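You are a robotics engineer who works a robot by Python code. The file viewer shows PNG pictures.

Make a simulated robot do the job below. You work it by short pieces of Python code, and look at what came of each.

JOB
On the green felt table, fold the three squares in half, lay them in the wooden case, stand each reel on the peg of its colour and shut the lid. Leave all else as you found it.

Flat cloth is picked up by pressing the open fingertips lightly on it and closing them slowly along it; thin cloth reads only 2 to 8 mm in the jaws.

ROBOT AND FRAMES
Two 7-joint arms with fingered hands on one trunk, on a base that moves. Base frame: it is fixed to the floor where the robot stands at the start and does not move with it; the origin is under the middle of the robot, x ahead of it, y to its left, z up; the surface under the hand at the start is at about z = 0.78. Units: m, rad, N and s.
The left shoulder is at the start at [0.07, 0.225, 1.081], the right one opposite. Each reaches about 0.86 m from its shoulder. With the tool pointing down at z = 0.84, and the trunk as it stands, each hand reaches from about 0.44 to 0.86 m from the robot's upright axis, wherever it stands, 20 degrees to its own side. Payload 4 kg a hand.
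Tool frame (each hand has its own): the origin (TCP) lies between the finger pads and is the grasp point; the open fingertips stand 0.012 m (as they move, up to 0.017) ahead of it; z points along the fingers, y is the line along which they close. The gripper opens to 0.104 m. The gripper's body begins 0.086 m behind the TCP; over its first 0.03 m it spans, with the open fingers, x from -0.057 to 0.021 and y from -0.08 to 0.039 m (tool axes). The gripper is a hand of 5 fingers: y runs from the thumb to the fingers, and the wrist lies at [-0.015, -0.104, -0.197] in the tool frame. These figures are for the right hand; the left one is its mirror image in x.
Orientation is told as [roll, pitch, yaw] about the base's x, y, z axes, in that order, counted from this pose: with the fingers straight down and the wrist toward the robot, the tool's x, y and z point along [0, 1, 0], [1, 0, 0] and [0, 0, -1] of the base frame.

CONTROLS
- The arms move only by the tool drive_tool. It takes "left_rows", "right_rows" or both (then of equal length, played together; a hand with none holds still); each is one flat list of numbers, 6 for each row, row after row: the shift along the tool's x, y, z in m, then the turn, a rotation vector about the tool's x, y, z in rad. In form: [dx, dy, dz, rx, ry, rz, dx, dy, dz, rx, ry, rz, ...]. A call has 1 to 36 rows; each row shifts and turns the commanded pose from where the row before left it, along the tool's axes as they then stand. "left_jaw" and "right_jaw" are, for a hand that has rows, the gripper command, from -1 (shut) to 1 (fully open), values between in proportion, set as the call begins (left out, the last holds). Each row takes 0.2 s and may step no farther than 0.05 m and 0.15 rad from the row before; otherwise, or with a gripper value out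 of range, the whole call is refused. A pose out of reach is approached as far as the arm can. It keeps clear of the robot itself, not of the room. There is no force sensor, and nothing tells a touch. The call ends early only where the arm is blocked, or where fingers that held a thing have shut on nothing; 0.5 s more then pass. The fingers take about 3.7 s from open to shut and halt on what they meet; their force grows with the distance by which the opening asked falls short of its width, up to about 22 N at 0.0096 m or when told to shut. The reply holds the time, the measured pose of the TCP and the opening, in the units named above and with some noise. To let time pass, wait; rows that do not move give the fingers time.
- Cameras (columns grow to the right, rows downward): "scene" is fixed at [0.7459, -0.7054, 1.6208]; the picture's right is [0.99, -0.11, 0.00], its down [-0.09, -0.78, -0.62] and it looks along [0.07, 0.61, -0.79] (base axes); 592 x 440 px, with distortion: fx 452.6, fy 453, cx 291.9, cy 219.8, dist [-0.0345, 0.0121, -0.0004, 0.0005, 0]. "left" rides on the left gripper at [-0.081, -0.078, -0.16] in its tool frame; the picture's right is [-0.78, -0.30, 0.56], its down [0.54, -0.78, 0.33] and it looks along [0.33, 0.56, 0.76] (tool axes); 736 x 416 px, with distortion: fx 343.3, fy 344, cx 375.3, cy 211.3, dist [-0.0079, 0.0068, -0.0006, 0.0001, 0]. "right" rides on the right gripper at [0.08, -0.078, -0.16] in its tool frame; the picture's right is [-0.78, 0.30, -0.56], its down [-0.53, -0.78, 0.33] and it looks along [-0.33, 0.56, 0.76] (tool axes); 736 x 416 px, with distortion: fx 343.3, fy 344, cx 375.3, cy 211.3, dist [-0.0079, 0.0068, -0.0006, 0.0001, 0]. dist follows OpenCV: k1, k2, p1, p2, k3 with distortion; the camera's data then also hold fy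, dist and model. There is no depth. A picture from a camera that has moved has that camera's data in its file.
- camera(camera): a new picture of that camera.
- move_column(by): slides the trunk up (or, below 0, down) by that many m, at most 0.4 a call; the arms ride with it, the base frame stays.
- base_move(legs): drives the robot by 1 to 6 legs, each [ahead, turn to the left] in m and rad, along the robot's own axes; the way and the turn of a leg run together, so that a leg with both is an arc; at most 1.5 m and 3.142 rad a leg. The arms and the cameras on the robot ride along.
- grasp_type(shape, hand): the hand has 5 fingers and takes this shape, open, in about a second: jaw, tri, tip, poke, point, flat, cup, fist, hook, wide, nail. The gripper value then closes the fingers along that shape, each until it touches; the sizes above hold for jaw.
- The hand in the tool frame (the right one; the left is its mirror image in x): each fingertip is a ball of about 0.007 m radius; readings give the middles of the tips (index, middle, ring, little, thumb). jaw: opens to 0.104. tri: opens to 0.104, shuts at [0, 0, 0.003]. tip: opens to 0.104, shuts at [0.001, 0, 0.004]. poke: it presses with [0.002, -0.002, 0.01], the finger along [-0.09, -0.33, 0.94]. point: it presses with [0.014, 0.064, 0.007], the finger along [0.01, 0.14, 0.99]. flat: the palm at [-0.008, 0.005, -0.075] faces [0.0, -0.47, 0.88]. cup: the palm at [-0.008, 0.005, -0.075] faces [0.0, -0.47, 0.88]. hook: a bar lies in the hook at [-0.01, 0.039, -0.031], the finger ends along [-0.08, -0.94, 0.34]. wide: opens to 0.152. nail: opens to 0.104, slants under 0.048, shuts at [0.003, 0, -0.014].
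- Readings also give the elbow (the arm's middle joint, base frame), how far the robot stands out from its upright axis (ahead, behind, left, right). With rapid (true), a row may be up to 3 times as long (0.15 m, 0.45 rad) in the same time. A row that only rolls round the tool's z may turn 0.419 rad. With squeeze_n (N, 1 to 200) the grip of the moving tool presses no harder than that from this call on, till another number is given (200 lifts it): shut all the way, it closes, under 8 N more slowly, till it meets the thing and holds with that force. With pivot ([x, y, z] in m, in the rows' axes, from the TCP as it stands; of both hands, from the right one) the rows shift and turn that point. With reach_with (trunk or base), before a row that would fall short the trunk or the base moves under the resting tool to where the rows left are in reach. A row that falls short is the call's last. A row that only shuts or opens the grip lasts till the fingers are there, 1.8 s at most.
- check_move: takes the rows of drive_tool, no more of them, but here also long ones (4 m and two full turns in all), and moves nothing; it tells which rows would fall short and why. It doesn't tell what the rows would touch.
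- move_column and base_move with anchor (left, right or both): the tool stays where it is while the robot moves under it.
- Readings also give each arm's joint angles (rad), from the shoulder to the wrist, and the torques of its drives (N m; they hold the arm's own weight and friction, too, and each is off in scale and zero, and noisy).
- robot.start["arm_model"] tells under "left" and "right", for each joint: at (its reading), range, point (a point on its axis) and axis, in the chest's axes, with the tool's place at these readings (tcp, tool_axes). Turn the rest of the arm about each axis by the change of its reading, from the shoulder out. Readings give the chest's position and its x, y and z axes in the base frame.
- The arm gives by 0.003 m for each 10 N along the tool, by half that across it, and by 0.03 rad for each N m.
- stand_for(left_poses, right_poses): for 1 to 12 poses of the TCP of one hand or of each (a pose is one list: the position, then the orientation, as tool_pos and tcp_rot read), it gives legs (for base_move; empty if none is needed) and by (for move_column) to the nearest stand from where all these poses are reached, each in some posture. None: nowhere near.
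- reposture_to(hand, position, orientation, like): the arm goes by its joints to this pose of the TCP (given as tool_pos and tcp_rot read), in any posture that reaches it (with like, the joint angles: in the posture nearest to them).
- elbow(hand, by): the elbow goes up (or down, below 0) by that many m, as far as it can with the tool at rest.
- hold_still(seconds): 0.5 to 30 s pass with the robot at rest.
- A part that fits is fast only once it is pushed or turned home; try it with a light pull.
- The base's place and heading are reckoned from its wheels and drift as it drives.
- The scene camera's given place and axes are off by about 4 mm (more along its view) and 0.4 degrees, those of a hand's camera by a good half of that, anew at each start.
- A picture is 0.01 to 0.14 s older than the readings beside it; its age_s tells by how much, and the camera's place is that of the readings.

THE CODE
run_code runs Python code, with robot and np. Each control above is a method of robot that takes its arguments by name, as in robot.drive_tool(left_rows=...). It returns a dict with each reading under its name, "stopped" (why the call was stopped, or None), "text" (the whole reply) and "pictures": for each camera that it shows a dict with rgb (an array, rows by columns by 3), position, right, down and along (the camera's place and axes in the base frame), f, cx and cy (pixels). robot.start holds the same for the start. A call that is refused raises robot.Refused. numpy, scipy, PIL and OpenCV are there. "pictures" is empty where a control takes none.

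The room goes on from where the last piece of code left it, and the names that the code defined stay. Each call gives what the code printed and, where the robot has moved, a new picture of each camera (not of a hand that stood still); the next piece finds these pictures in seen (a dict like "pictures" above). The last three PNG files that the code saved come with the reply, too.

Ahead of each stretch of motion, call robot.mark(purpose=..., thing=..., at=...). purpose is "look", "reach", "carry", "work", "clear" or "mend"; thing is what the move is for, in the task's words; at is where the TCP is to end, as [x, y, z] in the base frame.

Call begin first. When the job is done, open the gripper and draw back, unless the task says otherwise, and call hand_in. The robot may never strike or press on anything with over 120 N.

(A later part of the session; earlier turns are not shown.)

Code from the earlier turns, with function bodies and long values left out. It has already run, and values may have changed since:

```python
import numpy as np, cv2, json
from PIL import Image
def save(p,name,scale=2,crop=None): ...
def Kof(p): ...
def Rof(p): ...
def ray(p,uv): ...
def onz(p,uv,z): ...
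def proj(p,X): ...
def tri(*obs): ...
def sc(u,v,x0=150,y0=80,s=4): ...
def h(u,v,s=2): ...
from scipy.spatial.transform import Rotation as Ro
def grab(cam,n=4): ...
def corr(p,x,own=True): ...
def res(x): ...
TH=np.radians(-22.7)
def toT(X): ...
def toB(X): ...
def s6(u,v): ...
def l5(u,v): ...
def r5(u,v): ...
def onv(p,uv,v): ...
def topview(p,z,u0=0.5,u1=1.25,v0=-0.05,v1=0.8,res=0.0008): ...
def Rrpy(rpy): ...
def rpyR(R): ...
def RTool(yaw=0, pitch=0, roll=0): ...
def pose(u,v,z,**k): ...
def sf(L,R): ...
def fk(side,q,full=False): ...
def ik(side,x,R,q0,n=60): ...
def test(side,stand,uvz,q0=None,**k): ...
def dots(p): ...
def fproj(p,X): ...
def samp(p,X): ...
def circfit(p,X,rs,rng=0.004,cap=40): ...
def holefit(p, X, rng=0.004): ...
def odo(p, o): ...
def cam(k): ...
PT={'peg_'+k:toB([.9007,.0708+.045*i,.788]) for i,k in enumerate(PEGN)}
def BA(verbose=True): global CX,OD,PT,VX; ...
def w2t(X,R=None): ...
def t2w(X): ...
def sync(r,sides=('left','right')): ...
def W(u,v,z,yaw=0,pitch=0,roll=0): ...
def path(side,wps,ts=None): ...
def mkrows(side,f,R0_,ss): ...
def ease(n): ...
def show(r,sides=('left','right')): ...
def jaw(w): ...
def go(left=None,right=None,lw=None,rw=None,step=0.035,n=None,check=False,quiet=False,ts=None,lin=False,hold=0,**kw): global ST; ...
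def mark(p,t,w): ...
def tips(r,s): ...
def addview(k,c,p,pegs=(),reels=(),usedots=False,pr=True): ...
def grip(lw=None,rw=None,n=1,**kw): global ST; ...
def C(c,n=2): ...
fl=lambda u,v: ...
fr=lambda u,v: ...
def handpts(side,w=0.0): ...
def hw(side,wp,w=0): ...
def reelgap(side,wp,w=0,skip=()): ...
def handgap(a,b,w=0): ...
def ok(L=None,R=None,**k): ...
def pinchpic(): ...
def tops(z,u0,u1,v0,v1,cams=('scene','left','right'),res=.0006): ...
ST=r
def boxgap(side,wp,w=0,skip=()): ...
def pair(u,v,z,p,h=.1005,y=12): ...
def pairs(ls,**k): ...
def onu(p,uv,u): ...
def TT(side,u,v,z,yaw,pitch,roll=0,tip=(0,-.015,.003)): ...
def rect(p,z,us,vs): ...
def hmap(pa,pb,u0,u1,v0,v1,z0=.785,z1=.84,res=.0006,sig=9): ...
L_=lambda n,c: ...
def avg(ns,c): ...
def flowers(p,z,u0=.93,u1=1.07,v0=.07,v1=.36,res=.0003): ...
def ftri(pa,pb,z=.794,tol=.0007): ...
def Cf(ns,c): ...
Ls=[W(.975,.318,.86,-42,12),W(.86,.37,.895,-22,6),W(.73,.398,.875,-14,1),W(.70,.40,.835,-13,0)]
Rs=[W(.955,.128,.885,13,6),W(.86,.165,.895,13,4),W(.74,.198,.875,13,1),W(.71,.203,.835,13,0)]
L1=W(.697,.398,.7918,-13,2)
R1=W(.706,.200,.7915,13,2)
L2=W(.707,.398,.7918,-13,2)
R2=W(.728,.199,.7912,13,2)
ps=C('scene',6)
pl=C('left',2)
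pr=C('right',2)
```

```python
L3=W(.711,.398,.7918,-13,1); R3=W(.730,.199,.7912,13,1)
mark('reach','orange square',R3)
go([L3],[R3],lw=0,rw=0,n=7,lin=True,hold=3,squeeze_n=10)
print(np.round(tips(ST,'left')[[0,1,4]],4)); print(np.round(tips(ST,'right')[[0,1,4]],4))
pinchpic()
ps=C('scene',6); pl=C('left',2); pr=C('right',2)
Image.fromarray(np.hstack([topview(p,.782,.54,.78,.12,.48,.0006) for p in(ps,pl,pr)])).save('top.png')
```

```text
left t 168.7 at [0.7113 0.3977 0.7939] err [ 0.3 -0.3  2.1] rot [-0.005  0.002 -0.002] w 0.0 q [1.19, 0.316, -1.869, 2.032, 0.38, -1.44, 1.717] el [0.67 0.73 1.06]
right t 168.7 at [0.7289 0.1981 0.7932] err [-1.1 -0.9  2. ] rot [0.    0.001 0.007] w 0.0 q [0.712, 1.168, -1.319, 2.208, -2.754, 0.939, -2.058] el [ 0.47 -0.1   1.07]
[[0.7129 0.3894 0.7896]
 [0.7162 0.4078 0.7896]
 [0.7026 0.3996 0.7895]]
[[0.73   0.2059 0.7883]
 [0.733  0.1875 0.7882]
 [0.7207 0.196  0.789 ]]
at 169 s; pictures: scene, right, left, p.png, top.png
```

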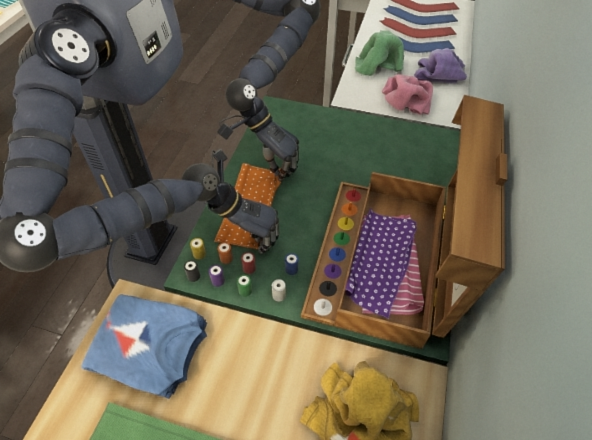

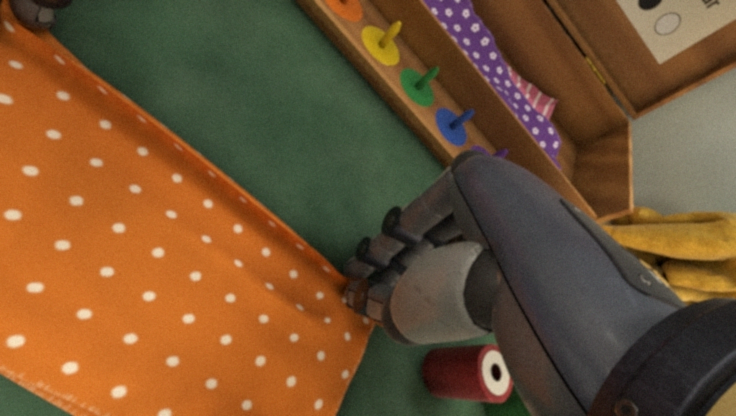

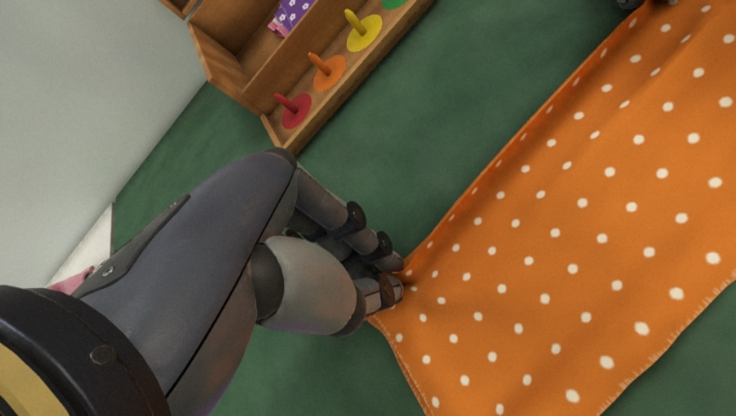

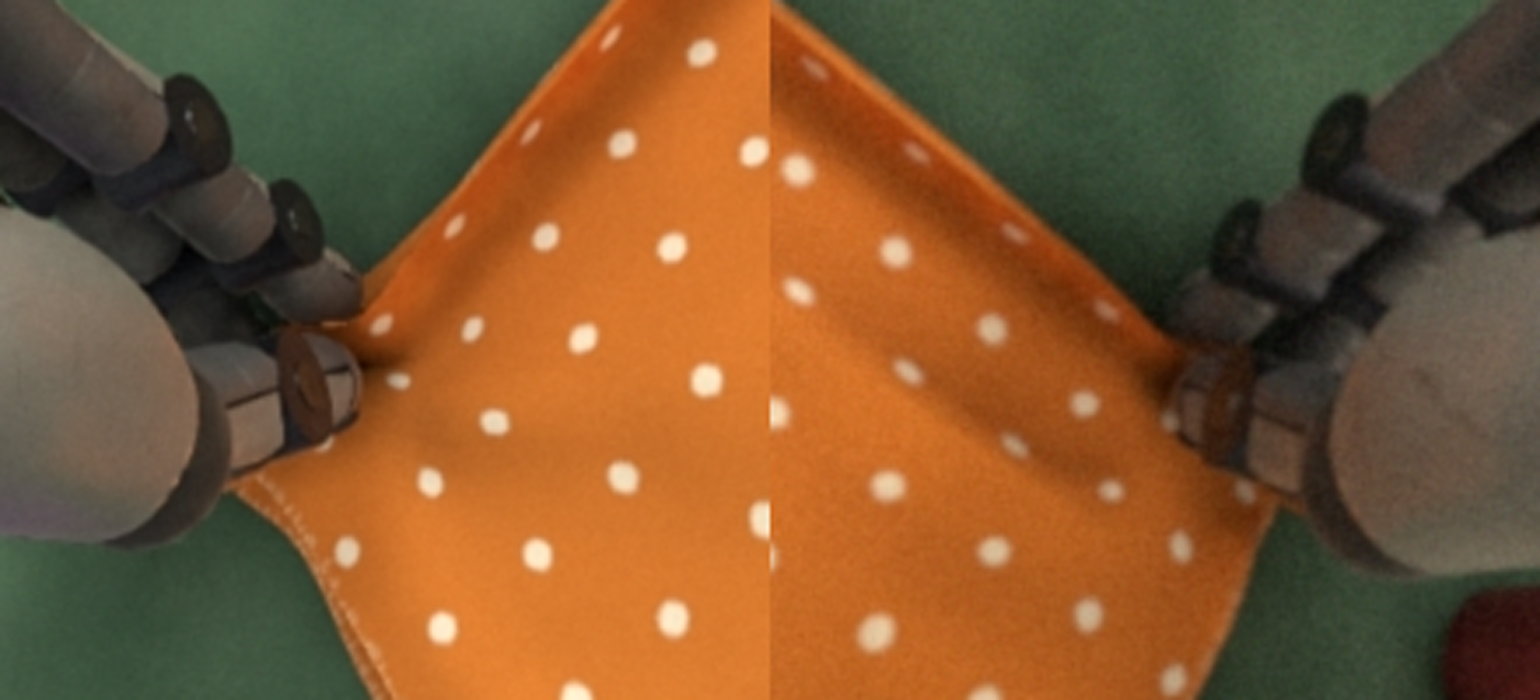

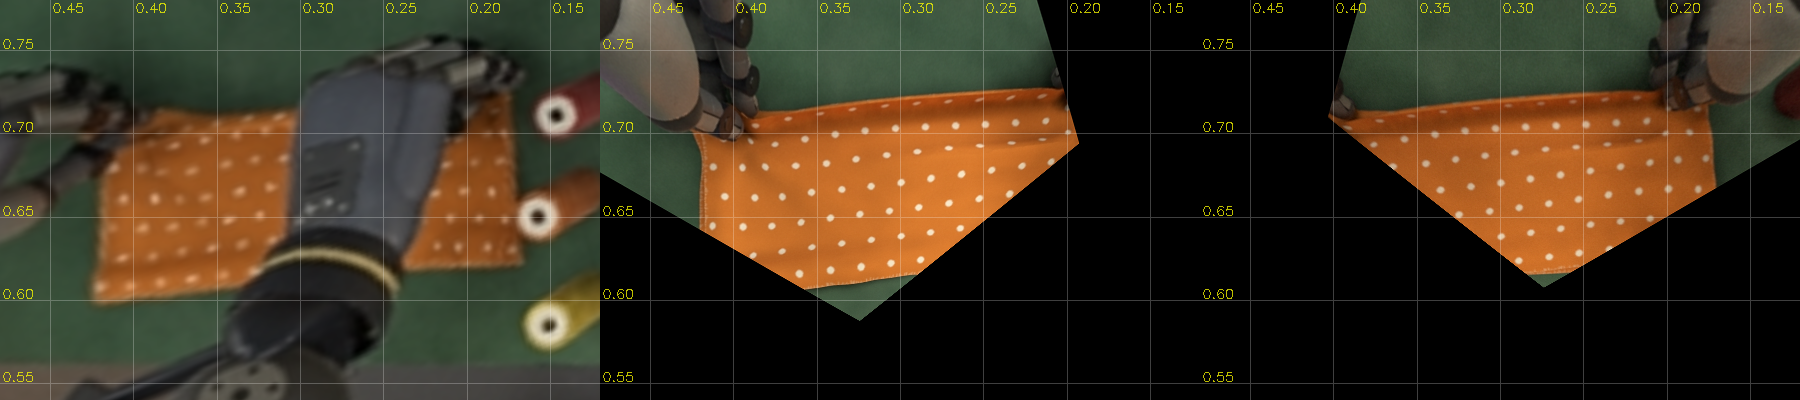

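```python
PL=[(.90,.243,.932,8),(.935,.241,.918,10),(.975,.24,.893,13),(1.02,.24,.862,17),(1.063,.24,.822,20)]
Lp,Rp=pairs(PL,h=.101,y=13)
Lu=[W(.70,.398,.845,-13,1),W(.715,.39,.915,-13,2),W(.78,.37,.945,-13,4)]
Ru=[W(.716,.198,.845,13,1),W(.725,.189,.915,13,2),W(.78,.168,.945,13,4)]
print(ok(Lu+Lp,Ru+Rp))
for a,b in zip(Lp,Rp): print(handgap(a,b),boxgap('left',a,.02),boxgap('right',b,.02))
mark('carry','orange square',Lu[0])
go(Lu[:1],Ru[:1],lw=0,rw=0,n=5,squeeze_n=200)
pinchpic()
```

```text
(True, 'every row is in reach')
0.035 ('wallL', 0.084) ('wallR', 0.101)
0.037 ('wallL', 0.073) ('front', 0.083)
0.04 ('wallL', 0.055) ('front', 0.06)
0.045 ('wallL', 0.03) ('back', 0.05)
0.048 ('back', -0.005) ('back', -0.005)
left t 170.2 at [0.7002 0.3972 0.8456] err [ 0.2 -0.8  0.6] rot [-0.004  0.003 -0.002] w 0.0 q [1.264, 0.318, -1.798, 2.149, 0.487, -1.548, 1.714] el [0.68 0.73 1.08]
right t 170.2 at [0.7153 0.1969 0.8455] err [-0.7 -1.1  0.5] rot [0.001 0.003 0.007] w 0.0 q [0.784, 1.25, -1.274, 2.349, -2.635, 1.026, -2.08] el [ 0.46 -0.11  1.1 ]
at 170 s; pictures: scene, right, left, p.png
```

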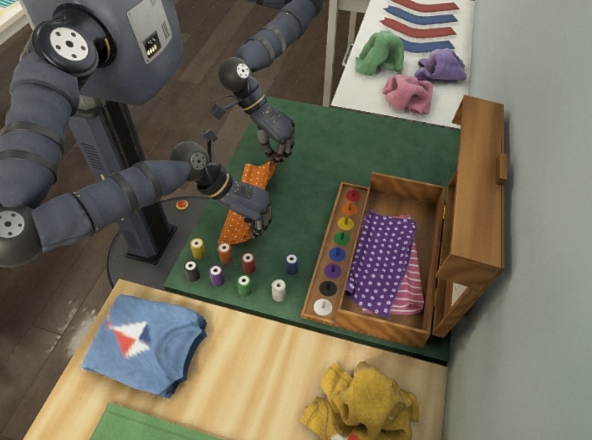

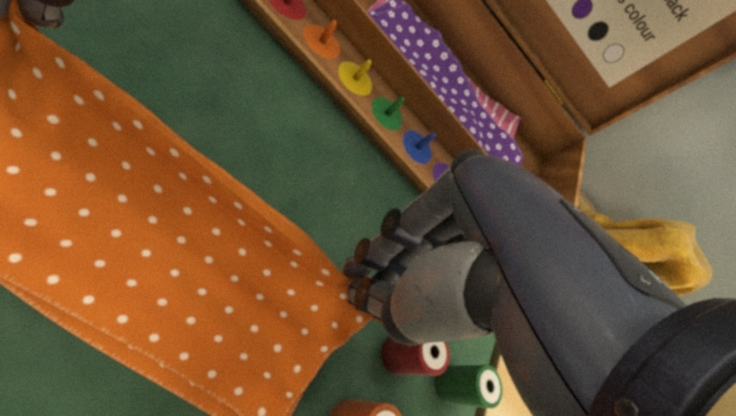

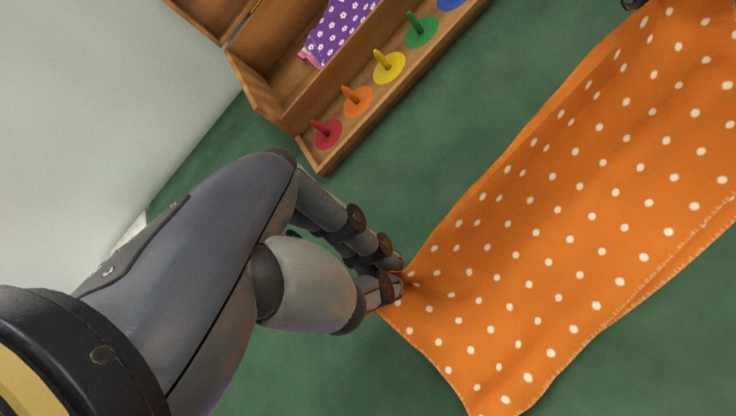

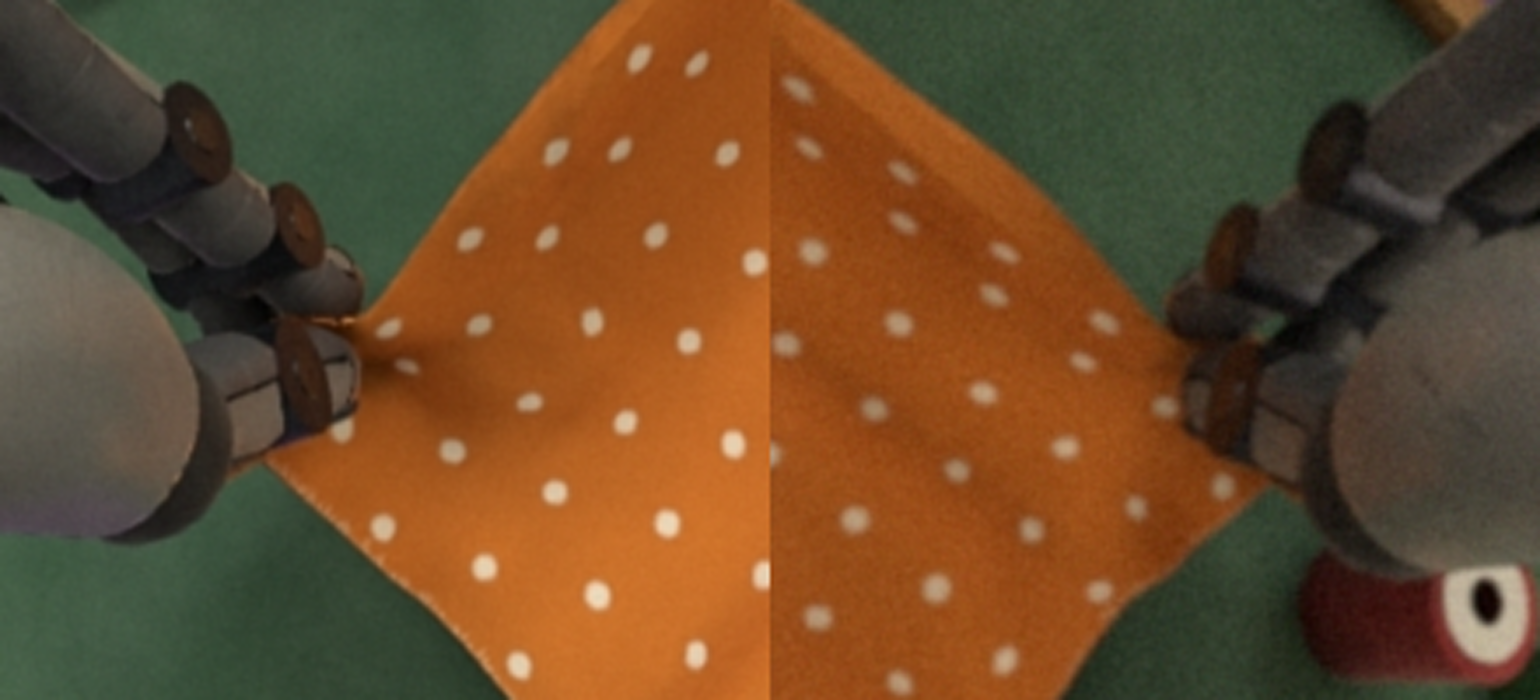

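```python
for u,z,p in((1.063,.822,28),(1.058,.822,25),(1.055,.822,22),(1.06,.83,25),(1.065,.825,32),(1.052,.82,20)):
    a,b=pair(u,.24,z,p,h=.101,y=13); print(u,z,p,boxgap('left',a,0),boxgap('left',a,.02),boxgap('right',b,.02),ok(Lu[1:]+Lp[:4]+[a],Ru[1:]+Rp[:4]+[b]))
Lu=[W(.712,.393,.92,-13,2),W(.775,.372,.962,-13,4),W(.87,.346,.955,-13,7)]
Ru=[W(.722,.192,.92,13,2),W(.775,.170,.962,13,4),W(.87,.144,.955,13,7)]
assert ok(Lu,Ru)[0]
mark('carry','orange square',Lu[-1])
go(Lu,Ru,n=13)
ps=C('scene',4); pl=C('left',2); pr=C('right',2)
save(ps,'a.png',5,(250,150,450,340))
```

```text
1.063 0.822 28 ('back', 0.006) ('back', 0.001) ('back', 0.001) (True, 'every row is in reach')
1.058 0.822 25 ('back', 0.009) ('back', 0.003) ('back', 0.003) (True, 'every row is in reach')
1.055 0.822 22 ('back', 0.01) ('back', 0.004) ('back', 0.004) (True, 'every row is in reach')
1.06 0.83 25 ('back', 0.009) ('back', 0.005) ('back', 0.005) (True, 'every row is in reach')
1.065 0.825 32 ('back', 0.007) ('back', 0.002) ('back', 0.002) (True, 'every row is in reach')
1.052 0.82 20 ('back', 0.012) ('back', 0.006) ('back', 0.006) (True, 'every row is in reach')
left t 173.3 at [0.8704 0.3458 0.956 ] err [ 0.4 -0.2  1. ] rot [-0.003  0.002  0.002] w 0.0 q [1.47, 0.202, -1.581, 1.674, 0.723, -1.339, 1.358] el [0.7  0.69 1.15]
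right t 173.3 at [0.8706 0.1442 0.9559] err [0.6 0.2 0.9] rot [0.006 0.006 0.008] w 0.0 q [1.098, 1.147, -1.122, 1.936, -2.14, 0.988, -2.541] el [ 0.51 -0.1   1.12]
at 174 s; pictures: scene, right, left, a.png
```

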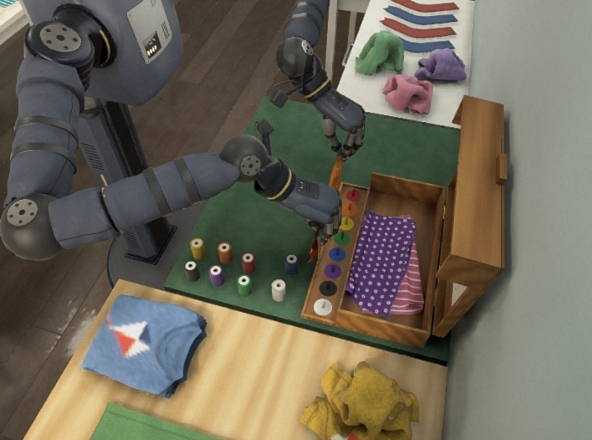

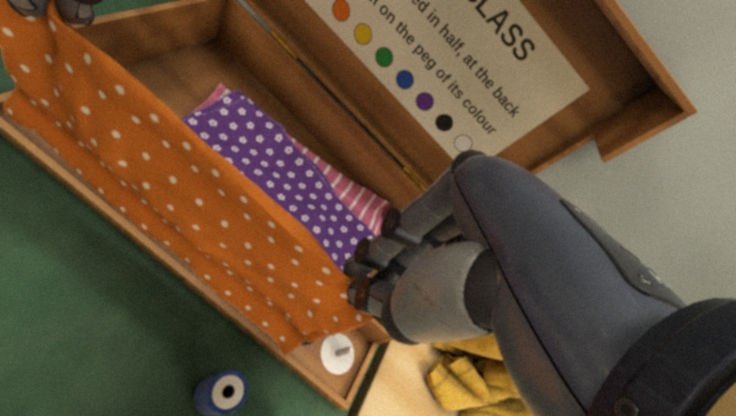

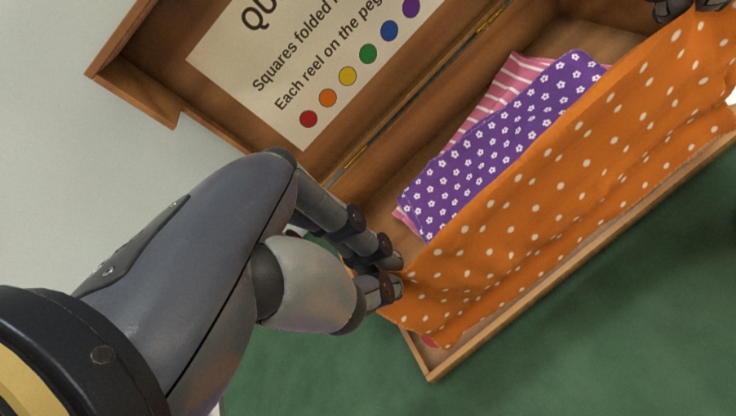

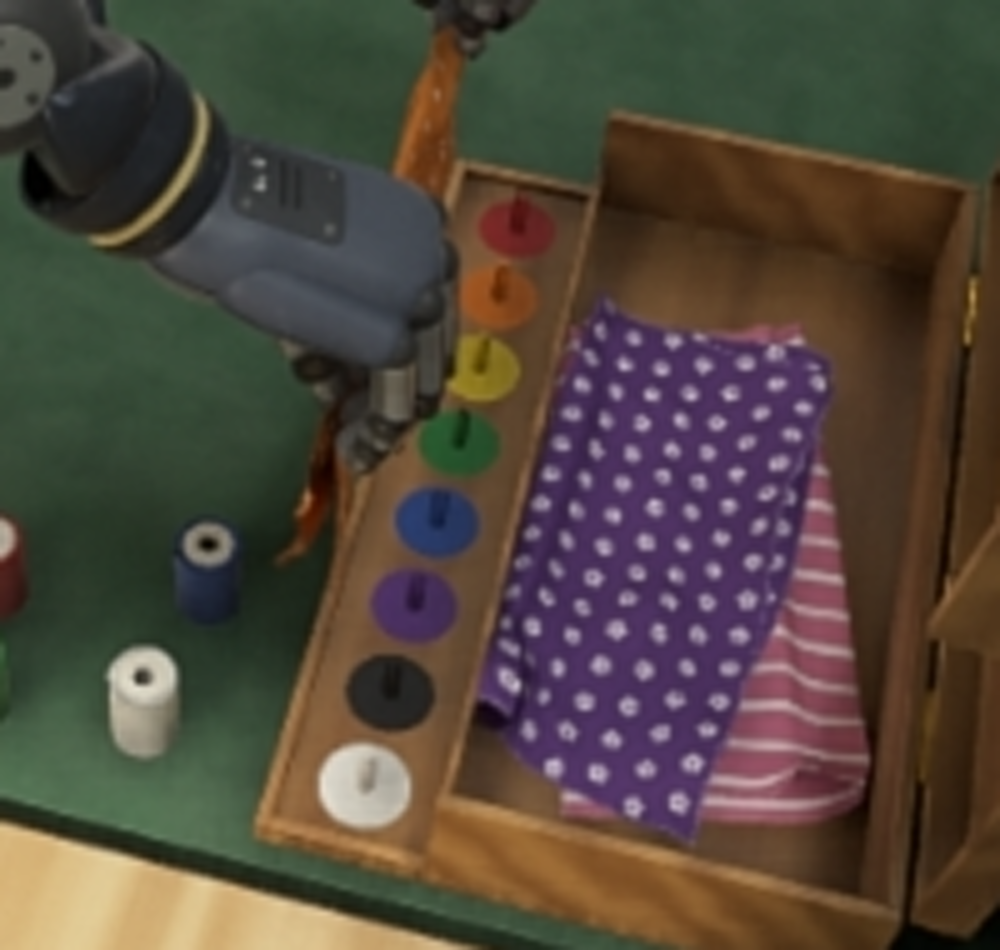

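```python
X=tri((ps,sc(279,563,250,150,5)),(pr,(286,352))); print(X)
print(tri((pr,(6,113)),(pl,(441,347))))
print(tri((pr,(286,352)),(pl,(735,130))))
```

```text
(array([ 0.8333, -0.2076,  0.8459]), [array([ 0.8, -0.2]), array([-0.5,  2.4])])
(array([0.938 , 0.0138, 0.8387]), [array([ 3.1, -2.3]), array([2.1, 2.2])])
(array([ 0.8355, -0.21  ,  0.8376]), [array([-1.1,  1.5]), array([-2.1, -1.2])])
at 174 s; pictures: none, as the robot has not moved
```

```python
PL=[(.908,.243,.938,9),(.945,.241,.92,12),(.985,.24,.895,16),(1.028,.24,.864,22),(1.062,.24,.832,28)]
Lp,Rp=pairs(PL,h=.101,y=13)
print(ok(Lp,Rp))
for a,b in zip(Lp,Rp): print(handgap(a,b),boxgap('left',a,0),boxgap('right',b,0))
assert ok(Lp,Rp)[0]
mark('carry','orange square',Lp[-1])
go(Lp,Rp,n=16)
ps=C('scene',4); pl=C('left',2); pr=C('right',2)
save(ps,'a.png',6,(320,180,450,340))
```

```text
(True, 'every row is in reach')
0.036 ('wallL', 0.087) ('wallR', 0.103)
0.039 ('wallL', 0.072) ('front', 0.085)
0.044 ('wallL', 0.053) ('wallR', 0.067)
0.05 ('wallL', 0.028) ('wallR', 0.048)
0.055 ('back', 0.01) ('back', 0.01)
left t 177.3 at [1.0618 0.3404 0.8321] err [-0.2 -0.6  0.1] rot [0.001 0.001 0.002] w 0.0 q [1.171, -0.072, -1.599, 0.728, 0.075, -0.606, 1.454] el [0.68 0.6  1.05]
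right t 177.3 at [1.0618 0.1394 0.8318] err [-0.2  0.4 -0.2] rot [-0.004  0.005  0.008] w 0.0 q [1.0, 0.688, -1.236, 1.049, -2.327, 0.208, -2.717] el [ 0.6  -0.    1.04]
at 177 s; pictures: scene, right, left, a.png
```

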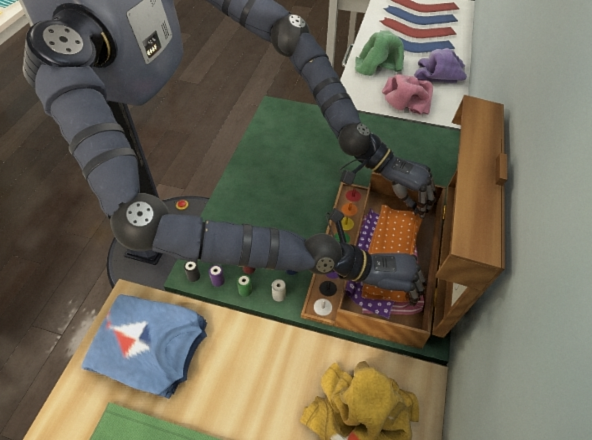

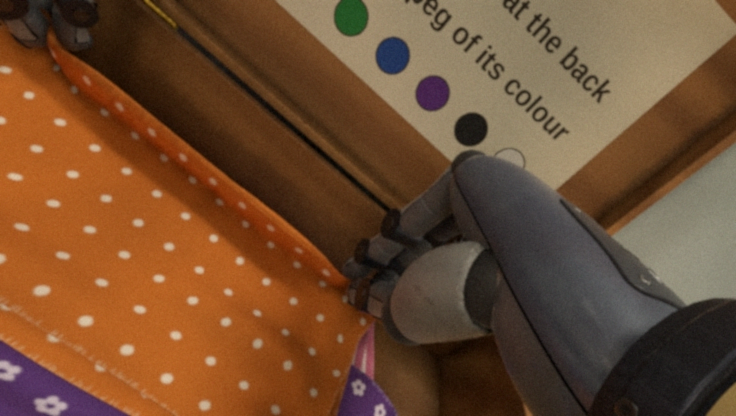

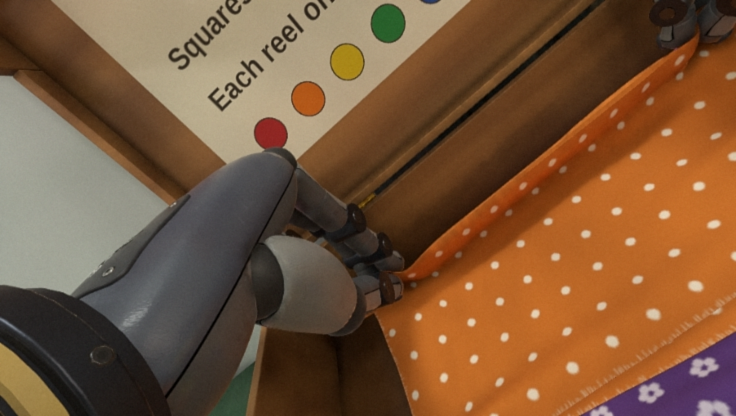

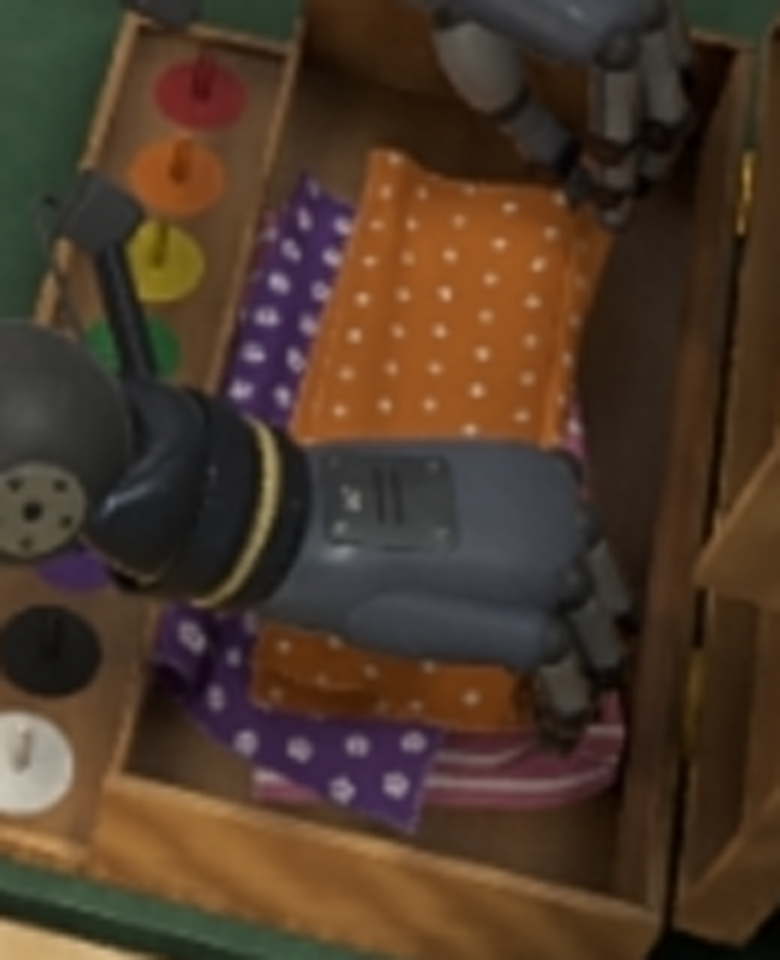

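```python
print({k:np.round(toT(v),4) for k,v in PT.items()})
print([np.round(j['range'],2) for j in robot.start['arm_model']['right']['joints']] if 'joints' in robot.start['arm_model']['right'] else robot.start['arm_model']['right'].keys())
```

```text
{'peg_white': array([0.9004, 0.0708, 0.7886]), 'peg_black': array([0.9005, 0.1158, 0.7886]), 'peg_purple': array([0.9006, 0.1607, 0.7886]), 'peg_blue': array([0.9006, 0.2057, 0.7886]), 'peg_green': array([0.9007, 0.2506, 0.7886]), 'peg_yellow': array([0.9007, 0.2955, 0.7886]), 'peg_orange': array([0.9008, 0.3405, 0.7886]), 'peg_red': array([0.9008, 0.3854, 0.7886]), 'reel_yellow': array([0.6035, 0.1256, 0.8236]), 'reel_orange': array([0.6655, 0.1317, 0.8236]), 'reel_red': array([0.7233, 0.1212, 0.8236]), 'reel_black': array([0.6141, 0.069 , 0.8236]), 'reel_purple': array([0.6691, 0.0727, 0.8236]), 'reel_green': array([0.7338, 0.0665, 0.8236]), 'reel_white': array([0.805 , 0.0754, 0.8236]), 'reel_blue': array([0.8128, 0.1442, 0.8236]), 'd1': array([0.5956, 0.3971, 0.7833]), 'd2': array([0.614 , 0.404 , 0.7827]), 'd3': array([0.669 , 0.4155, 0.7833]), 'd4': array([0.6505, 0.4043, 0.7834]), 'd5': array([0.6321, 0.3969, 0.7824]), 'd6': array([0.7053, 0.4148, 0.7821]), 'd7': array([0.595 , 0.379 , 0.7835]), 'd8': array([0.6134, 0.3861, 0.7827]), 'd9': array([0.6869, 0.4043, 0.7824]), 'd10': array([0.6684, 0.3974, 0.7835]), 'd11': array([0.6497, 0.3865, 0.7827]), 'd12': array([0.6311, 0.379 , 0.7821]), 'd13': array([0.723 , 0.4027, 0.7835]), 'd14': array([0.6122, 0.368 , 0.7829]), 'd15': array([0.7045, 0.3966, 0.7825]), 'd16': array([0.5937, 0.3608, 0.7832]), 'd17': array([0.6672, 0.3795, 0.7828]), 'd18': array([0.6858, 0.3864, 0.7831]), 'd19': array([0.7778, 0.4099, 0.7832]), 'd20': array([0.6484, 0.3684, 0.7829]), 'd21': array([0.7404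, 0.3942, 0.7833]), 'd22': array([0.759 , 0.4002, 0.7831]), 'd23': array([0.6297, 0.3609, 0.7823]), 'd24': array([0.7217, 0.3846, 0.7826]), 'd25': array([0.6107, 0.3498, 0.7828]), 'd26': array([0.703 , 0.3785, 0.7826]), 'd27': array([0.8137, 0.4086, 0.7826]), 'd28': array([0.6656, 0.3614, 0.7832]), 'd29': array([0.6843, 0.3683, 0.783 ]), 'd30': array([0.7765, 0.3918, 0.7834]), 'd31': array([0.795 , 0.3982, 0.7824]), 'd32': array([0.6282, 0.3429, 0.7832]), 'd33': array([0.6468, 0.3504, 0.7837]), 'd34': array([0.7389, 0.3762, 0.7823]), 'd35': array([0.7576, 0.3821, 0.7822]), 'd36': array([0.7201, 0.3664, 0.7826]), 'd37': array([0.6092, 0.332 , 0.7833]), 'd38': array([0.7015, 0.3602, 0.7828]), 'd39': array([0.8124, 0.3905, 0.7825]), 'd41': array([0.5909, 0.3246, 0.7833]), 'd42': array([0.6641, 0.3433, 0.7833]), 'd43': array([0.6828, 0.35  , 0.7834]), 'd44': array([0.7934, 0.3804, 0.783 ]), 'd45': array([0.775 , 0.3739, 0.782 ]), 'd46': array([0.6269, 0.3251, 0.7831]), 'd47': array([0.6455, 0.3325, 0.7828]), 'd48': array([0.7374, 0.3578, 0.7828]), 'd49': array([0.756 , 0.3639, 0.7821]), 'd50': array([0.6082, 0.3138, 0.7826]), 'd51': array([0.7002, 0.342 , 0.7823]), 'd52': array([0.7188, 0.3481, 0.7825]), 'd53': array([0.8109, 0.3728, 0.7828]), 'd54': array([0.6817, 0.3321, 0.7822]), 'd55': array([0.6631, 0.3253, 0.783 ]), 'd56': array([0.7737, 0.3557, 0.7821]), 'd57': array([0.792 , 0.3623, 0.7826]), 'd58': array([0.6447, 0.3144, 0.7836]), 'd59': array([0.7363, 0.3395, 0.7827]), 'd60': array([0.7549, 0.3456, 0.783 ]), 'd61': array([0.6262, 0.307 , 0.7829]), 'd62': array([0.6994, 0.3239, 0.782 ]), 'd63': array([0.7179, 0.33  , 0.7823]), 'd64': array([0.8098, 0.3547, 0.7826]), 'd65': array([0.6077, 0.2959, 0.7822]), 'd66': array([0.6811, 0.3138, 0.7833]), 'd67': array([0.6627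, 0.3071, 0.7838]), 'd68': array([0.7728, 0.3375, 0.7823]), 'd69': array([0.7911, 0.3442, 0.7827]), 'd70': array([0.6444, 0.2966, 0.7837]), 'd71': array([0.6261, 0.2891, 0.7832]), 'd72': array([0.7357, 0.3215, 0.7825]), 'd73': array([0.7542, 0.3276, 0.7826]), 'd74': array([0.7175, 0.3116, 0.782 ]), 'd75': array([0.6079, 0.2779, 0.782 ]), 'd76': array([0.6991, 0.3056, 0.7823]), 'd77': array([0.8091, 0.3366, 0.783 ]), 'd78': array([0.6626, 0.2892, 0.7836]), 'd79': array([0.681 , 0.2958, 0.7827]), 'd80': array([0.7724, 0.3196, 0.7834]), 'd81': array([0.7906, 0.3263, 0.7827]), 'd82': array([0.6447, 0.2784, 0.7829]), 'd83': array([0.7356, 0.3032, 0.7825]), 'd84': array([0.754 , 0.3094, 0.7823]), 'd85': array([0.6263, 0.271 , 0.7823]), 'd86': array([0.6081, 0.26  , 0.7827]), 'd87': array([0.6991, 0.2874, 0.7822]), 'd88': array([0.7174, 0.2935, 0.7824]), 'd89': array([0.809 , 0.3188, 0.7831]), 'd90': array([0.5903, 0.2525, 0.7828]), 'd91': array([0.6811, 0.2775, 0.7837]), 'd92': array([0.7905, 0.3082, 0.7835]), 'd93': array([0.6628, 0.2709, 0.7837]), 'd94': array([0.7723, 0.3015, 0.7836]), 'd95': array([0.7539, 0.2914, 0.7828]), 'd96': array([0.6266, 0.2532, 0.7824]), 'd97': array([0.6447, 0.2605, 0.7823]), 'd98': array([0.7355, 0.2851, 0.7829]), 'd99': array([0.7175, 0.2752, 0.7829]), 'd100': array([0.8087, 0.3006, 0.7836]), 'd101': array([0.827 , 0.3074, 0.7831]), 'd102': array([0.6085, 0.2419, 0.7823]), 'd103': array([0.6992, 0.2691, 0.7825]), 'd104': array([0.5896, 0.234 , 0.7844]), 'd105': array([0.6629, 0.2529, 0.7833]), 'd106': array([0.6811, 0.2593, 0.7835]), 'd107': array([0.7903, 0.2904, 0.7824]), 'd108': array([0.7721, 0.2835, 0.7828]), 'd109': array([0.6447, 0.2423, 0.7823]), 'd110': array([0.7354, 0.2668, 0.7834]), 'd111': array([0.7537, 0.2733, 0.7837]), 'd112': array([0.6265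, 0.2351, 0.7827]), 'd113': array([0.699 , 0.2511, 0.7833]), 'd114': array([0.7173, 0.2571, 0.7833]), 'd115': array([0.8083, 0.2829, 0.7827]), 'd116': array([0.8267, 0.2895, 0.7836]), 'd117': array([0.5903, 0.2163, 0.7833]), 'd118': array([0.6083, 0.2238, 0.7823]), 'd119': array([0.6624, 0.2346, 0.7829]), 'd120': array([0.6807, 0.241 , 0.7828]), 'd121': array([0.7717, 0.2654, 0.7824]), 'd122': array([0.7899, 0.2723, 0.7826]), 'd123': array([0.6446, 0.2241, 0.7822]), 'd124': array([0.7349, 0.2488, 0.7837]), 'd125': array([0.7533, 0.2553, 0.7834]), 'd126': array([0.6262, 0.2169, 0.7824]), 'd127': array([0.608 , 0.2061, 0.7824]), 'd128': array([0.6984, 0.2327, 0.7824]), 'd129': array([0.7167, 0.2388, 0.7836]), 'd130': array([0.8078, 0.2647, 0.7823]), 'd131': array([0.5899, 0.1984, 0.783 ]), 'd132': array([0.6619, 0.2163, 0.783 ]), 'd133': array([0.6804, 0.2228, 0.7828]), 'd134': array([0.7711, 0.2476, 0.7824]), 'd135': array([0.7892, 0.2545, 0.7823]), 'd136': array([0.6258, 0.1991, 0.7831]), 'd137': array([0.6441, 0.2061, 0.783 ]), 'd138': array([0.7343, 0.2306, 0.7835]), 'd139': array([0.7526, 0.2372, 0.7837]), 'd140': array([0.825 , 0.2534, 0.7827]), 'd141': array([0.6076, 0.1879, 0.7836]), 'd142': array([0.698 , 0.2144, 0.7826]), 'd143': array([0.7162, 0.2205, 0.7832]), 'd144': array([0.807 , 0.2468, 0.7828]), 'd145': array([0.6618, 0.1983, 0.7831]), 'd146': array([0.6798, 0.2046, 0.7832]), 'd147': array([0.7704, 0.2295, 0.783 ]), 'd148': array([0.7885, 0.2364, 0.7825]), 'd149': array([0.6439, 0.1879, 0.7828]), 'd150': array([0.7339, 0.2124, 0.7825]), 'd151': array([0.7521, 0.219 , 0.7825]), 'd152': array([0.8245, 0.2351, 0.7829]), 'd153': array([0.6978, 0.1962, 0.7826]), 'd154': array([0.716 , 0.2024, 0.7835]), 'd155': array([0.8064, 0.2288, 0.7829]), 'd156': array([0.6799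, 0.1863, 0.7831]), 'd157': array([0.7701, 0.2115, 0.7823]), 'd158': array([0.7881, 0.2183, 0.7824]), 'd159': array([0.7338, 0.1944, 0.7829]), 'd160': array([0.752 , 0.2011, 0.7822]), 'd161': array([0.7161, 0.1842, 0.7825]), 'd162': array([0.8063, 0.2105, 0.7828]), 'd163': array([0.8242, 0.2169, 0.7826]), 'd164': array([0.7883, 0.2004, 0.7821]), 'd165': array([0.7704, 0.1936, 0.7821]), 'd166': array([0.7525, 0.183 , 0.7825])}
dict_keys(['at', 'range', 'point', 'axis', 'slides', 'tcp', 'tool_axes'])
at 177 s; pictures: none, as the robot has not moved
```

```python
stand=(0.305,0.43,np.degrees(-0.408-TH),1.181); q0=np.array([1.098,1.147,-1.122,1.936,-2.14,0.988,-2.541])
for yaw in(25,35,45):
    print('yaw',yaw)
    for k in('reel_blue','reel_white','reel_red','reel_yellow','reel_black','peg_red','peg_green','peg_white'):
        X=toT(PT[k]); q,e,er,el=test('right',stand,[X[0],X[1],.82],q0,yaw=yaw,pitch=0)
        print('  ',k,np.round(q,2),round(e,4),round(er,3),np.round(el,2))
La,Ra=pair(1.057,.24,.82,28,h=.101,y=13)
Lb,Rb=pair(1.045,.24,.885,24,h=.101,y=13)
Lpark=W(.86,.56,.92,-60,10)
Ls=[La,Lb,W(.96,.42,.925,-30,16),Lpark]; Rs=[Ra,Rb,W(.93,.142,.90,25,10),W(.8128,.1442,.88,35,0)]
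print(ok(Ls,Rs),[boxgap('left',a,.018) for a in Ls],[boxgap('right',a,.018) for a in Rs])
```

```text
yaw 25
   reel_blue [ 1.19  1.19 -1.64  1.9  -2.17  0.63 -2.63] 0.0 0.0 [ 0.5  -0.1   1.13]
   reel_white [ 1.16  1.32 -1.61  1.82 -1.91  0.54 -2.96] 0.0 0.0 [ 0.46 -0.11  1.14]
   reel_red [ 0.81  1.44 -1.35  2.15 -2.32  0.6  -2.58] 0.0 0.0 [ 0.42 -0.12  1.14]
   reel_yellow [ 0.89  1.7  -1.73  2.45 -2.84  0.5  -2.18] 0.0004 0.003 [ 0.35 -0.13  1.19]
   reel_black [ 0.76  1.79 -1.57  2.31 -2.56  0.29 -2.45] 0.0 0.0 [ 0.33 -0.12  1.22]
   peg_red [ 1.37  0.46 -1.79  1.55 -2.31  0.81 -2.16] 0.0 0.0 [0.67 0.07 1.12]
   peg_green [ 1.36  0.78 -1.78  1.62 -2.17  0.67 -2.44] 0.0 0.0 [ 0.61 -0.02  1.13]
   peg_white [ 1.29  1.07 -1.68  1.44 -1.61  0.56 -2.98] 0.0096 0.246 [ 0.54 -0.08  1.13]
yaw 35
   reel_blue [ 1.34  1.18 -1.81  1.84 -1.9   0.52 -2.98] 0.0 0.0 [ 0.51 -0.1   1.14]
   reel_white [ 1.1   1.3  -1.51  1.75 -1.62  0.57 -2.98] 0.0157 0.405 [ 0.46 -0.11  1.13]
   reel_red [ 0.97  1.44 -1.5   2.09 -2.04  0.52 -2.95] 0.0 0.0 [ 0.42 -0.12  1.15]
   reel_yellow [ 0.6   1.71 -1.43  2.4  -2.62  0.36 -2.5 ] 0.0 0.0 [ 0.36 -0.13  1.21]
   reel_black [ 0.13  1.84 -1.01  2.25 -2.48  0.1  -2.58] 0.0 0.0 [ 0.37 -0.12  1.25]
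   peg_red [ 1.42  0.47 -1.86  1.52 -2.15  0.66 -2.39] 0.0 0.0 [0.67 0.07 1.13]
   peg_green [ 1.44  0.77 -1.89  1.57 -1.92  0.54 -2.76] 0.0 0.0 [ 0.62 -0.02  1.14]
   peg_white [ 0.97  1.01 -1.16  1.34 -1.57  0.8  -2.98] 0.0243 0.63 [ 0.53 -0.07  1.08]
yaw 45
   reel_blue [ 1.24  1.17 -1.66  1.76 -1.61  0.58 -2.98] 0.0167 0.431 [ 0.51 -0.09  1.13]
   reel_white [ 0.65  1.2  -0.89  1.65 -1.54  0.82 -2.98] 0.0291 0.751 [ 0.46 -0.1   1.08]
   reel_red [ 1.16  1.42 -1.68  2.03 -1.72  0.51 -2.98] 0.0151 0.388 [ 0.43 -0.12  1.15]
   reel_yellow [-0.15  1.79 -0.72  2.34 -2.51  0.19 -2.65] 0.0 0.0 [ 0.39 -0.12  1.24]
   reel_black [ 1.19  1.77 -1.85  2.18 -1.48  0.42 -2.98] 0.0311 0.795 [ 0.32 -0.12  1.19]
   peg_red [ 1.48  0.46 -1.95  1.47 -1.89  0.53 -2.71] 0.0 0.0 [0.67 0.07 1.15]
   peg_green [ 1.44  0.77 -1.89  1.5  -1.61  0.52 -2.98] 0.0083 0.213 [ 0.62 -0.01  1.14]
   peg_white [ 0.87  0.9  -0.89  1.2  -1.56  1.01 -2.98] 0.036 0.934 [ 0.54 -0.05  1.05]
(True, 'every row is in reach') [('back', 0.006), ('railL', 0.034), ('wallL', 0.058), ('wallL', 0.149)] [('back', 0.006), ('back', 0.042), ('front', 0.066), ('pegs', 0.078)]
at 177 s; pictures: scene
```

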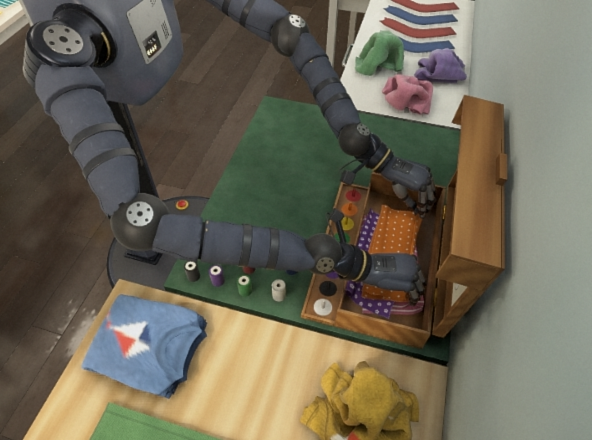

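```python
def world(side,q):
    su,sv,hd,cz=stand; Rb=Ro.from_euler('z',TH+np.radians(hd)).as_matrix(); c=toB([su,sv,cz]); p,R_=fk(side,q)
    return w2t(Rb@p+c,Rb@R_)
qn=np.array([1.3,1.18,-1.75,1.84,1.2,-.52,.1])
for yaw in(35,):
    for k in('reel_blue','reel_white','reel_red','reel_yellow','reel_black','peg_red','peg_green','peg_white'):
        X=toT(PT[k]); q,e,er,el=test('right',stand,[X[0],X[1],.82],qn,yaw=yaw,pitch=0)
        print('  ',k,np.round(q,2),round(e,4),round(er,3),np.round(el,2))
for (u,z,p) in((1.0,.90,24),(1.02,.90,28),(.98,.90,30)):
    qa=test('right',stand,[u,.14,z],ST['right_joint angles'],yaw=13,pitch=p)[0]
    qb=test('right',stand,[.8128,.1442,.885],qn,yaw=35,pitch=0)[0]
    print(np.round(qa,2),np.round(qb,2))
    for t in np.linspace(0,1,9):
        w=world('right',qa+(qb-qa)*t); print('   ',np.round(toT(t2w(w[0])),3),boxgap('right',w,.018),reelgap('right',w,.018),handgap(Lpark,w))
```

```text
   reel_blue [ 1.01  1.19 -1.4   1.84  1.22 -0.65  0.09] 0.0 0.0 [ 0.49 -0.1   1.11]
   reel_white [ 0.99  1.3  -1.39  1.75  1.5  -0.59 -0.25] 0.0 0.0 [ 0.46 -0.11  1.13]
   reel_red [ 0.9   1.44 -1.43  2.09  1.1  -0.53  0.18] 0.0 0.0 [ 0.42 -0.12  1.14]
   reel_yellow [ 0.69  1.71 -1.51  2.4   0.55 -0.37  0.61] 0.0 0.0 [ 0.35 -0.13  1.2 ]
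   reel_black [ 0.73  1.79 -1.51  2.25  1.17 -0.23 -0.01] 0.0 0.0 [ 0.33 -0.12  1.22]
   peg_red [ 1.11  0.49 -1.41  1.52  0.88 -0.9   0.5 ] 0.0 0.0 [0.64 0.06 1.05]
   peg_green [ 1.1   0.79 -1.39  1.57  1.11 -0.78  0.22] 0.0 0.0 [ 0.59 -0.02  1.07]
   peg_white [ 1.05  1.04 -1.3   1.36  1.63 -0.73 -0.46] 0.0 0.0 [ 0.53 -0.07  1.09]
[ 1.16  0.95 -1.41  1.5  -2.5   0.43 -2.32] [ 1.15  1.24 -1.39  1.92  1.32 -0.77  0.09]
    [1.   0.14 0.9 ] ('wallR', 0.075) ('blue', np.float64(0.1479)) 0.318
    [0.974 0.205 0.935] ('front', 0.101) ('blue', np.float64(0.1601)) 0.324
    [0.968 0.231 1.   ] ('lidfront', 0.109) ('blue', np.float64(0.1641)) 0.301
    [0.98  0.209 1.056] ('lidfront', 0.079) ('blue', np.float64(0.1724)) 0.315
    [0.995 0.157 1.071] ('lidfront', 0.064) ('white', np.float64(0.1862)) 0.344
    [0.994 0.104 1.039] ('lidfront', 0.079) ('white', np.float64(0.1459)) 0.359
    [0.963 0.08  0.975] ('skR', 0.1) ('green', np.float64(0.1161)) 0.376
    [0.899 0.095 0.913] ('wallR', 0.069) ('white', np.float64(0.1045)) 0.365
    [0.813 0.144 0.885] ('pegs', 0.082) ('blue', np.float64(0.0495)) 0.352
[ 1.07  0.9  -1.28  1.42 -2.57  0.38 -2.36] [ 1.15  1.24 -1.39  1.92  1.32 -0.77  0.09]
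    [1.02 0.14 0.9 ] ('skR', 0.07) ('white', np.float64(0.1531)) 0.318
    [0.995 0.202 0.94 ] ('lidtop', 0.095) ('white', np.float64(0.1604)) 0.333
    [0.987 0.224 1.007] ('lidfront', 0.091) ('blue', np.float64(0.1678)) 0.315
    [0.994 0.199 1.062] ('lidfront', 0.063) ('white', np.float64(0.1756)) 0.329
    [1.005 0.147 1.076] ('lidfront', 0.052) ('white', np.float64(0.1829)) 0.357
    [1.002 0.096 1.041] ('skR', 0.07) ('white', np.float64(0.1474)) 0.366
    [0.969 0.074 0.976] ('skR', 0.093) ('white', np.float64(0.1149)) 0.381
    [0.902 0.093 0.913] ('wallR', 0.067) ('white', np.float64(0.1063)) 0.367
    [0.813 0.144 0.885] ('pegs', 0.082) ('blue', np.float64(0.0495)) 0.352
[ 0.79  0.95 -0.97  1.61 -2.67  0.45 -2.4 ] [ 1.15  1.24 -1.39  1.92  1.32 -0.77  0.09]
    [0.98 0.14 0.9 ] ('front', 0.065) ('blue', np.float64(0.1272)) 0.321
    [0.956 0.21  0.942] ('front', 0.101) ('blue', np.float64(0.1497)) 0.315
    [0.947 0.237 1.01 ] ('lidfront', 0.115) ('blue', np.float64(0.1588)) 0.291
    [0.958 0.217 1.068] ('lidfront', 0.094) ('blue', np.float64(0.1721)) 0.305
    [0.978 0.167 1.085] ('lidfront', 0.075) ('white', np.float64(0.1844)) 0.333
    [0.985 0.115 1.051] ('lidfront', 0.082) ('white', np.float64(0.147)) 0.351
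    [0.961 0.088 0.983] ('skR', 0.105) ('green', np.float64(0.1166)) 0.37
    [0.9   0.099 0.917] ('wallR', 0.074) ('white', np.float64(0.108)) 0.362
    [0.813 0.144 0.885] ('pegs', 0.082) ('blue', np.float64(0.0495)) 0.352
at 177 s; pictures: none, as the robot has not moved
```

```python
def campose(side,wp):
    s=1 if side=='right' else -1
    p=dict(pl if side=='left' else pr); R0=Rrpy(ST[side+'_tcp_rot']); P0=np.array(ST[side+'_tool_pos'])
    dR=wp[1]@R0.T; p['position']=t2w(wp[0])+dR@(p['position']-t2w(P0))
    for k in('right','down','along'): p[k]=dR@p[k]
    return p
for wp in((.86,.56,.92,-60,10),(.88,.55,.89,-50,15),(.90,.54,.88,-45,20),(.92,.54,.87,-55,20)):
    w=W(*wp); p=campose('left',w)
    print(wp,np.round(toT(p['position']),3),[np.round(proj(p,PT['peg_'+k]+[0,0,.03])).astype(int).tolist() for k in('red','green','white')],np.round(proj(p,PT['reel_black'])),boxgap('left',w,.02),handgap(w,W(.9006,.3854,.84,22,0),.03),ok([Lb,W(.96,.42,.925,-30,18),w],None)[0])
```

```text
(0.86, 0.56, 0.92, -60, 10) [0.736 0.611 1.064] [[442, 145], [457, 56], [472, -32]] [ 787. -231.] ('wallL', 0.149) 0.091 True
(0.88, 0.55, 0.89, -50, 15) [0.741 0.588 1.024] [[482, 133], [519, 32], [555, -69]] [1241. -500.] ('wallL', 0.122) 0.098 True
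(0.9, 0.54, 0.88, -45, 20) [0.751 0.574 1.004] [[519, 140], [570, 31], [622, -78]] [ 2557. -1282.] ('wallL', 0.107) 0.091 True
(0.92, 0.54, 0.87, -55, 20) [0.779 0.599 0.994] [[506, 132], [533, 34], [558, -53]] [1246. -520.] ('wallL', 0.101) 0.09 True
at 177 s; pictures: scene
```

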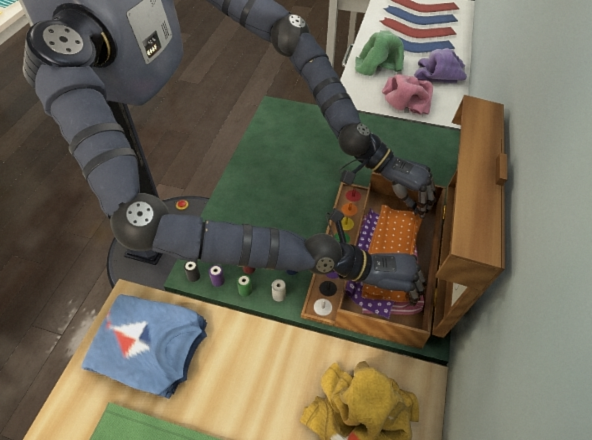

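```python
for wp in((.88,.53,.90,-65,30),(.88,.51,.91,-60,32),(.87,.50,.92,-60,28),(.88,.52,.90,-55,36),(.86,.51,.93,-50,35)):
    w=W(*wp); p=campose('left',w)
    print(wp,np.round(toT(p['position']),3),[np.round(proj(p,PT['peg_'+k]+[0,0,.03])).astype(int).tolist() for k in('red','green','white')],np.round(proj(p,PT['reel_black'])),boxgap('left',w,.02),handgap(w,W(.9006,.3854,.84,22,0),.03),handgap(w,W(.9006,.3854,.88,22,0),.03),ok([Lb,W(.96,.42,.925,-30,26),w],None)[0])
```

```text
(0.88, 0.53, 0.9, -65, 30) [0.743 0.631 0.999] [[468, 206], [487, 130], [503, 68]] [ 780. -101.] ('wallL', 0.114) 0.086 0.09 True
(0.88, 0.51, 0.91, -60, 32) [0.733 0.601 1.004] [[483, 229], [511, 144], [535, 73]] [ 886. -118.] ('wallL', 0.103) 0.069 0.07 True
(0.87, 0.5, 0.92, -60, 28) [0.727 0.585 1.024] [[471, 236], [497, 146], [520, 69]] [ 857. -110.] ('wallL', 0.105) 0.058 0.061 True
(0.88, 0.52, 0.9, -55, 36) [0.722 0.603 0.983] [[498, 219], [538, 137], [571, 66]] [1027. -177.] ('wallL', 0.106) 0.081 0.084 True
(0.86, 0.51, 0.93, -50, 35) [0.696 0.578 1.016] [[503, 247], [549, 157], [591, 76]] [1130. -166.] ('wallL', 0.125) 0.059 0.066 True
at 177 s; pictures: scene
```

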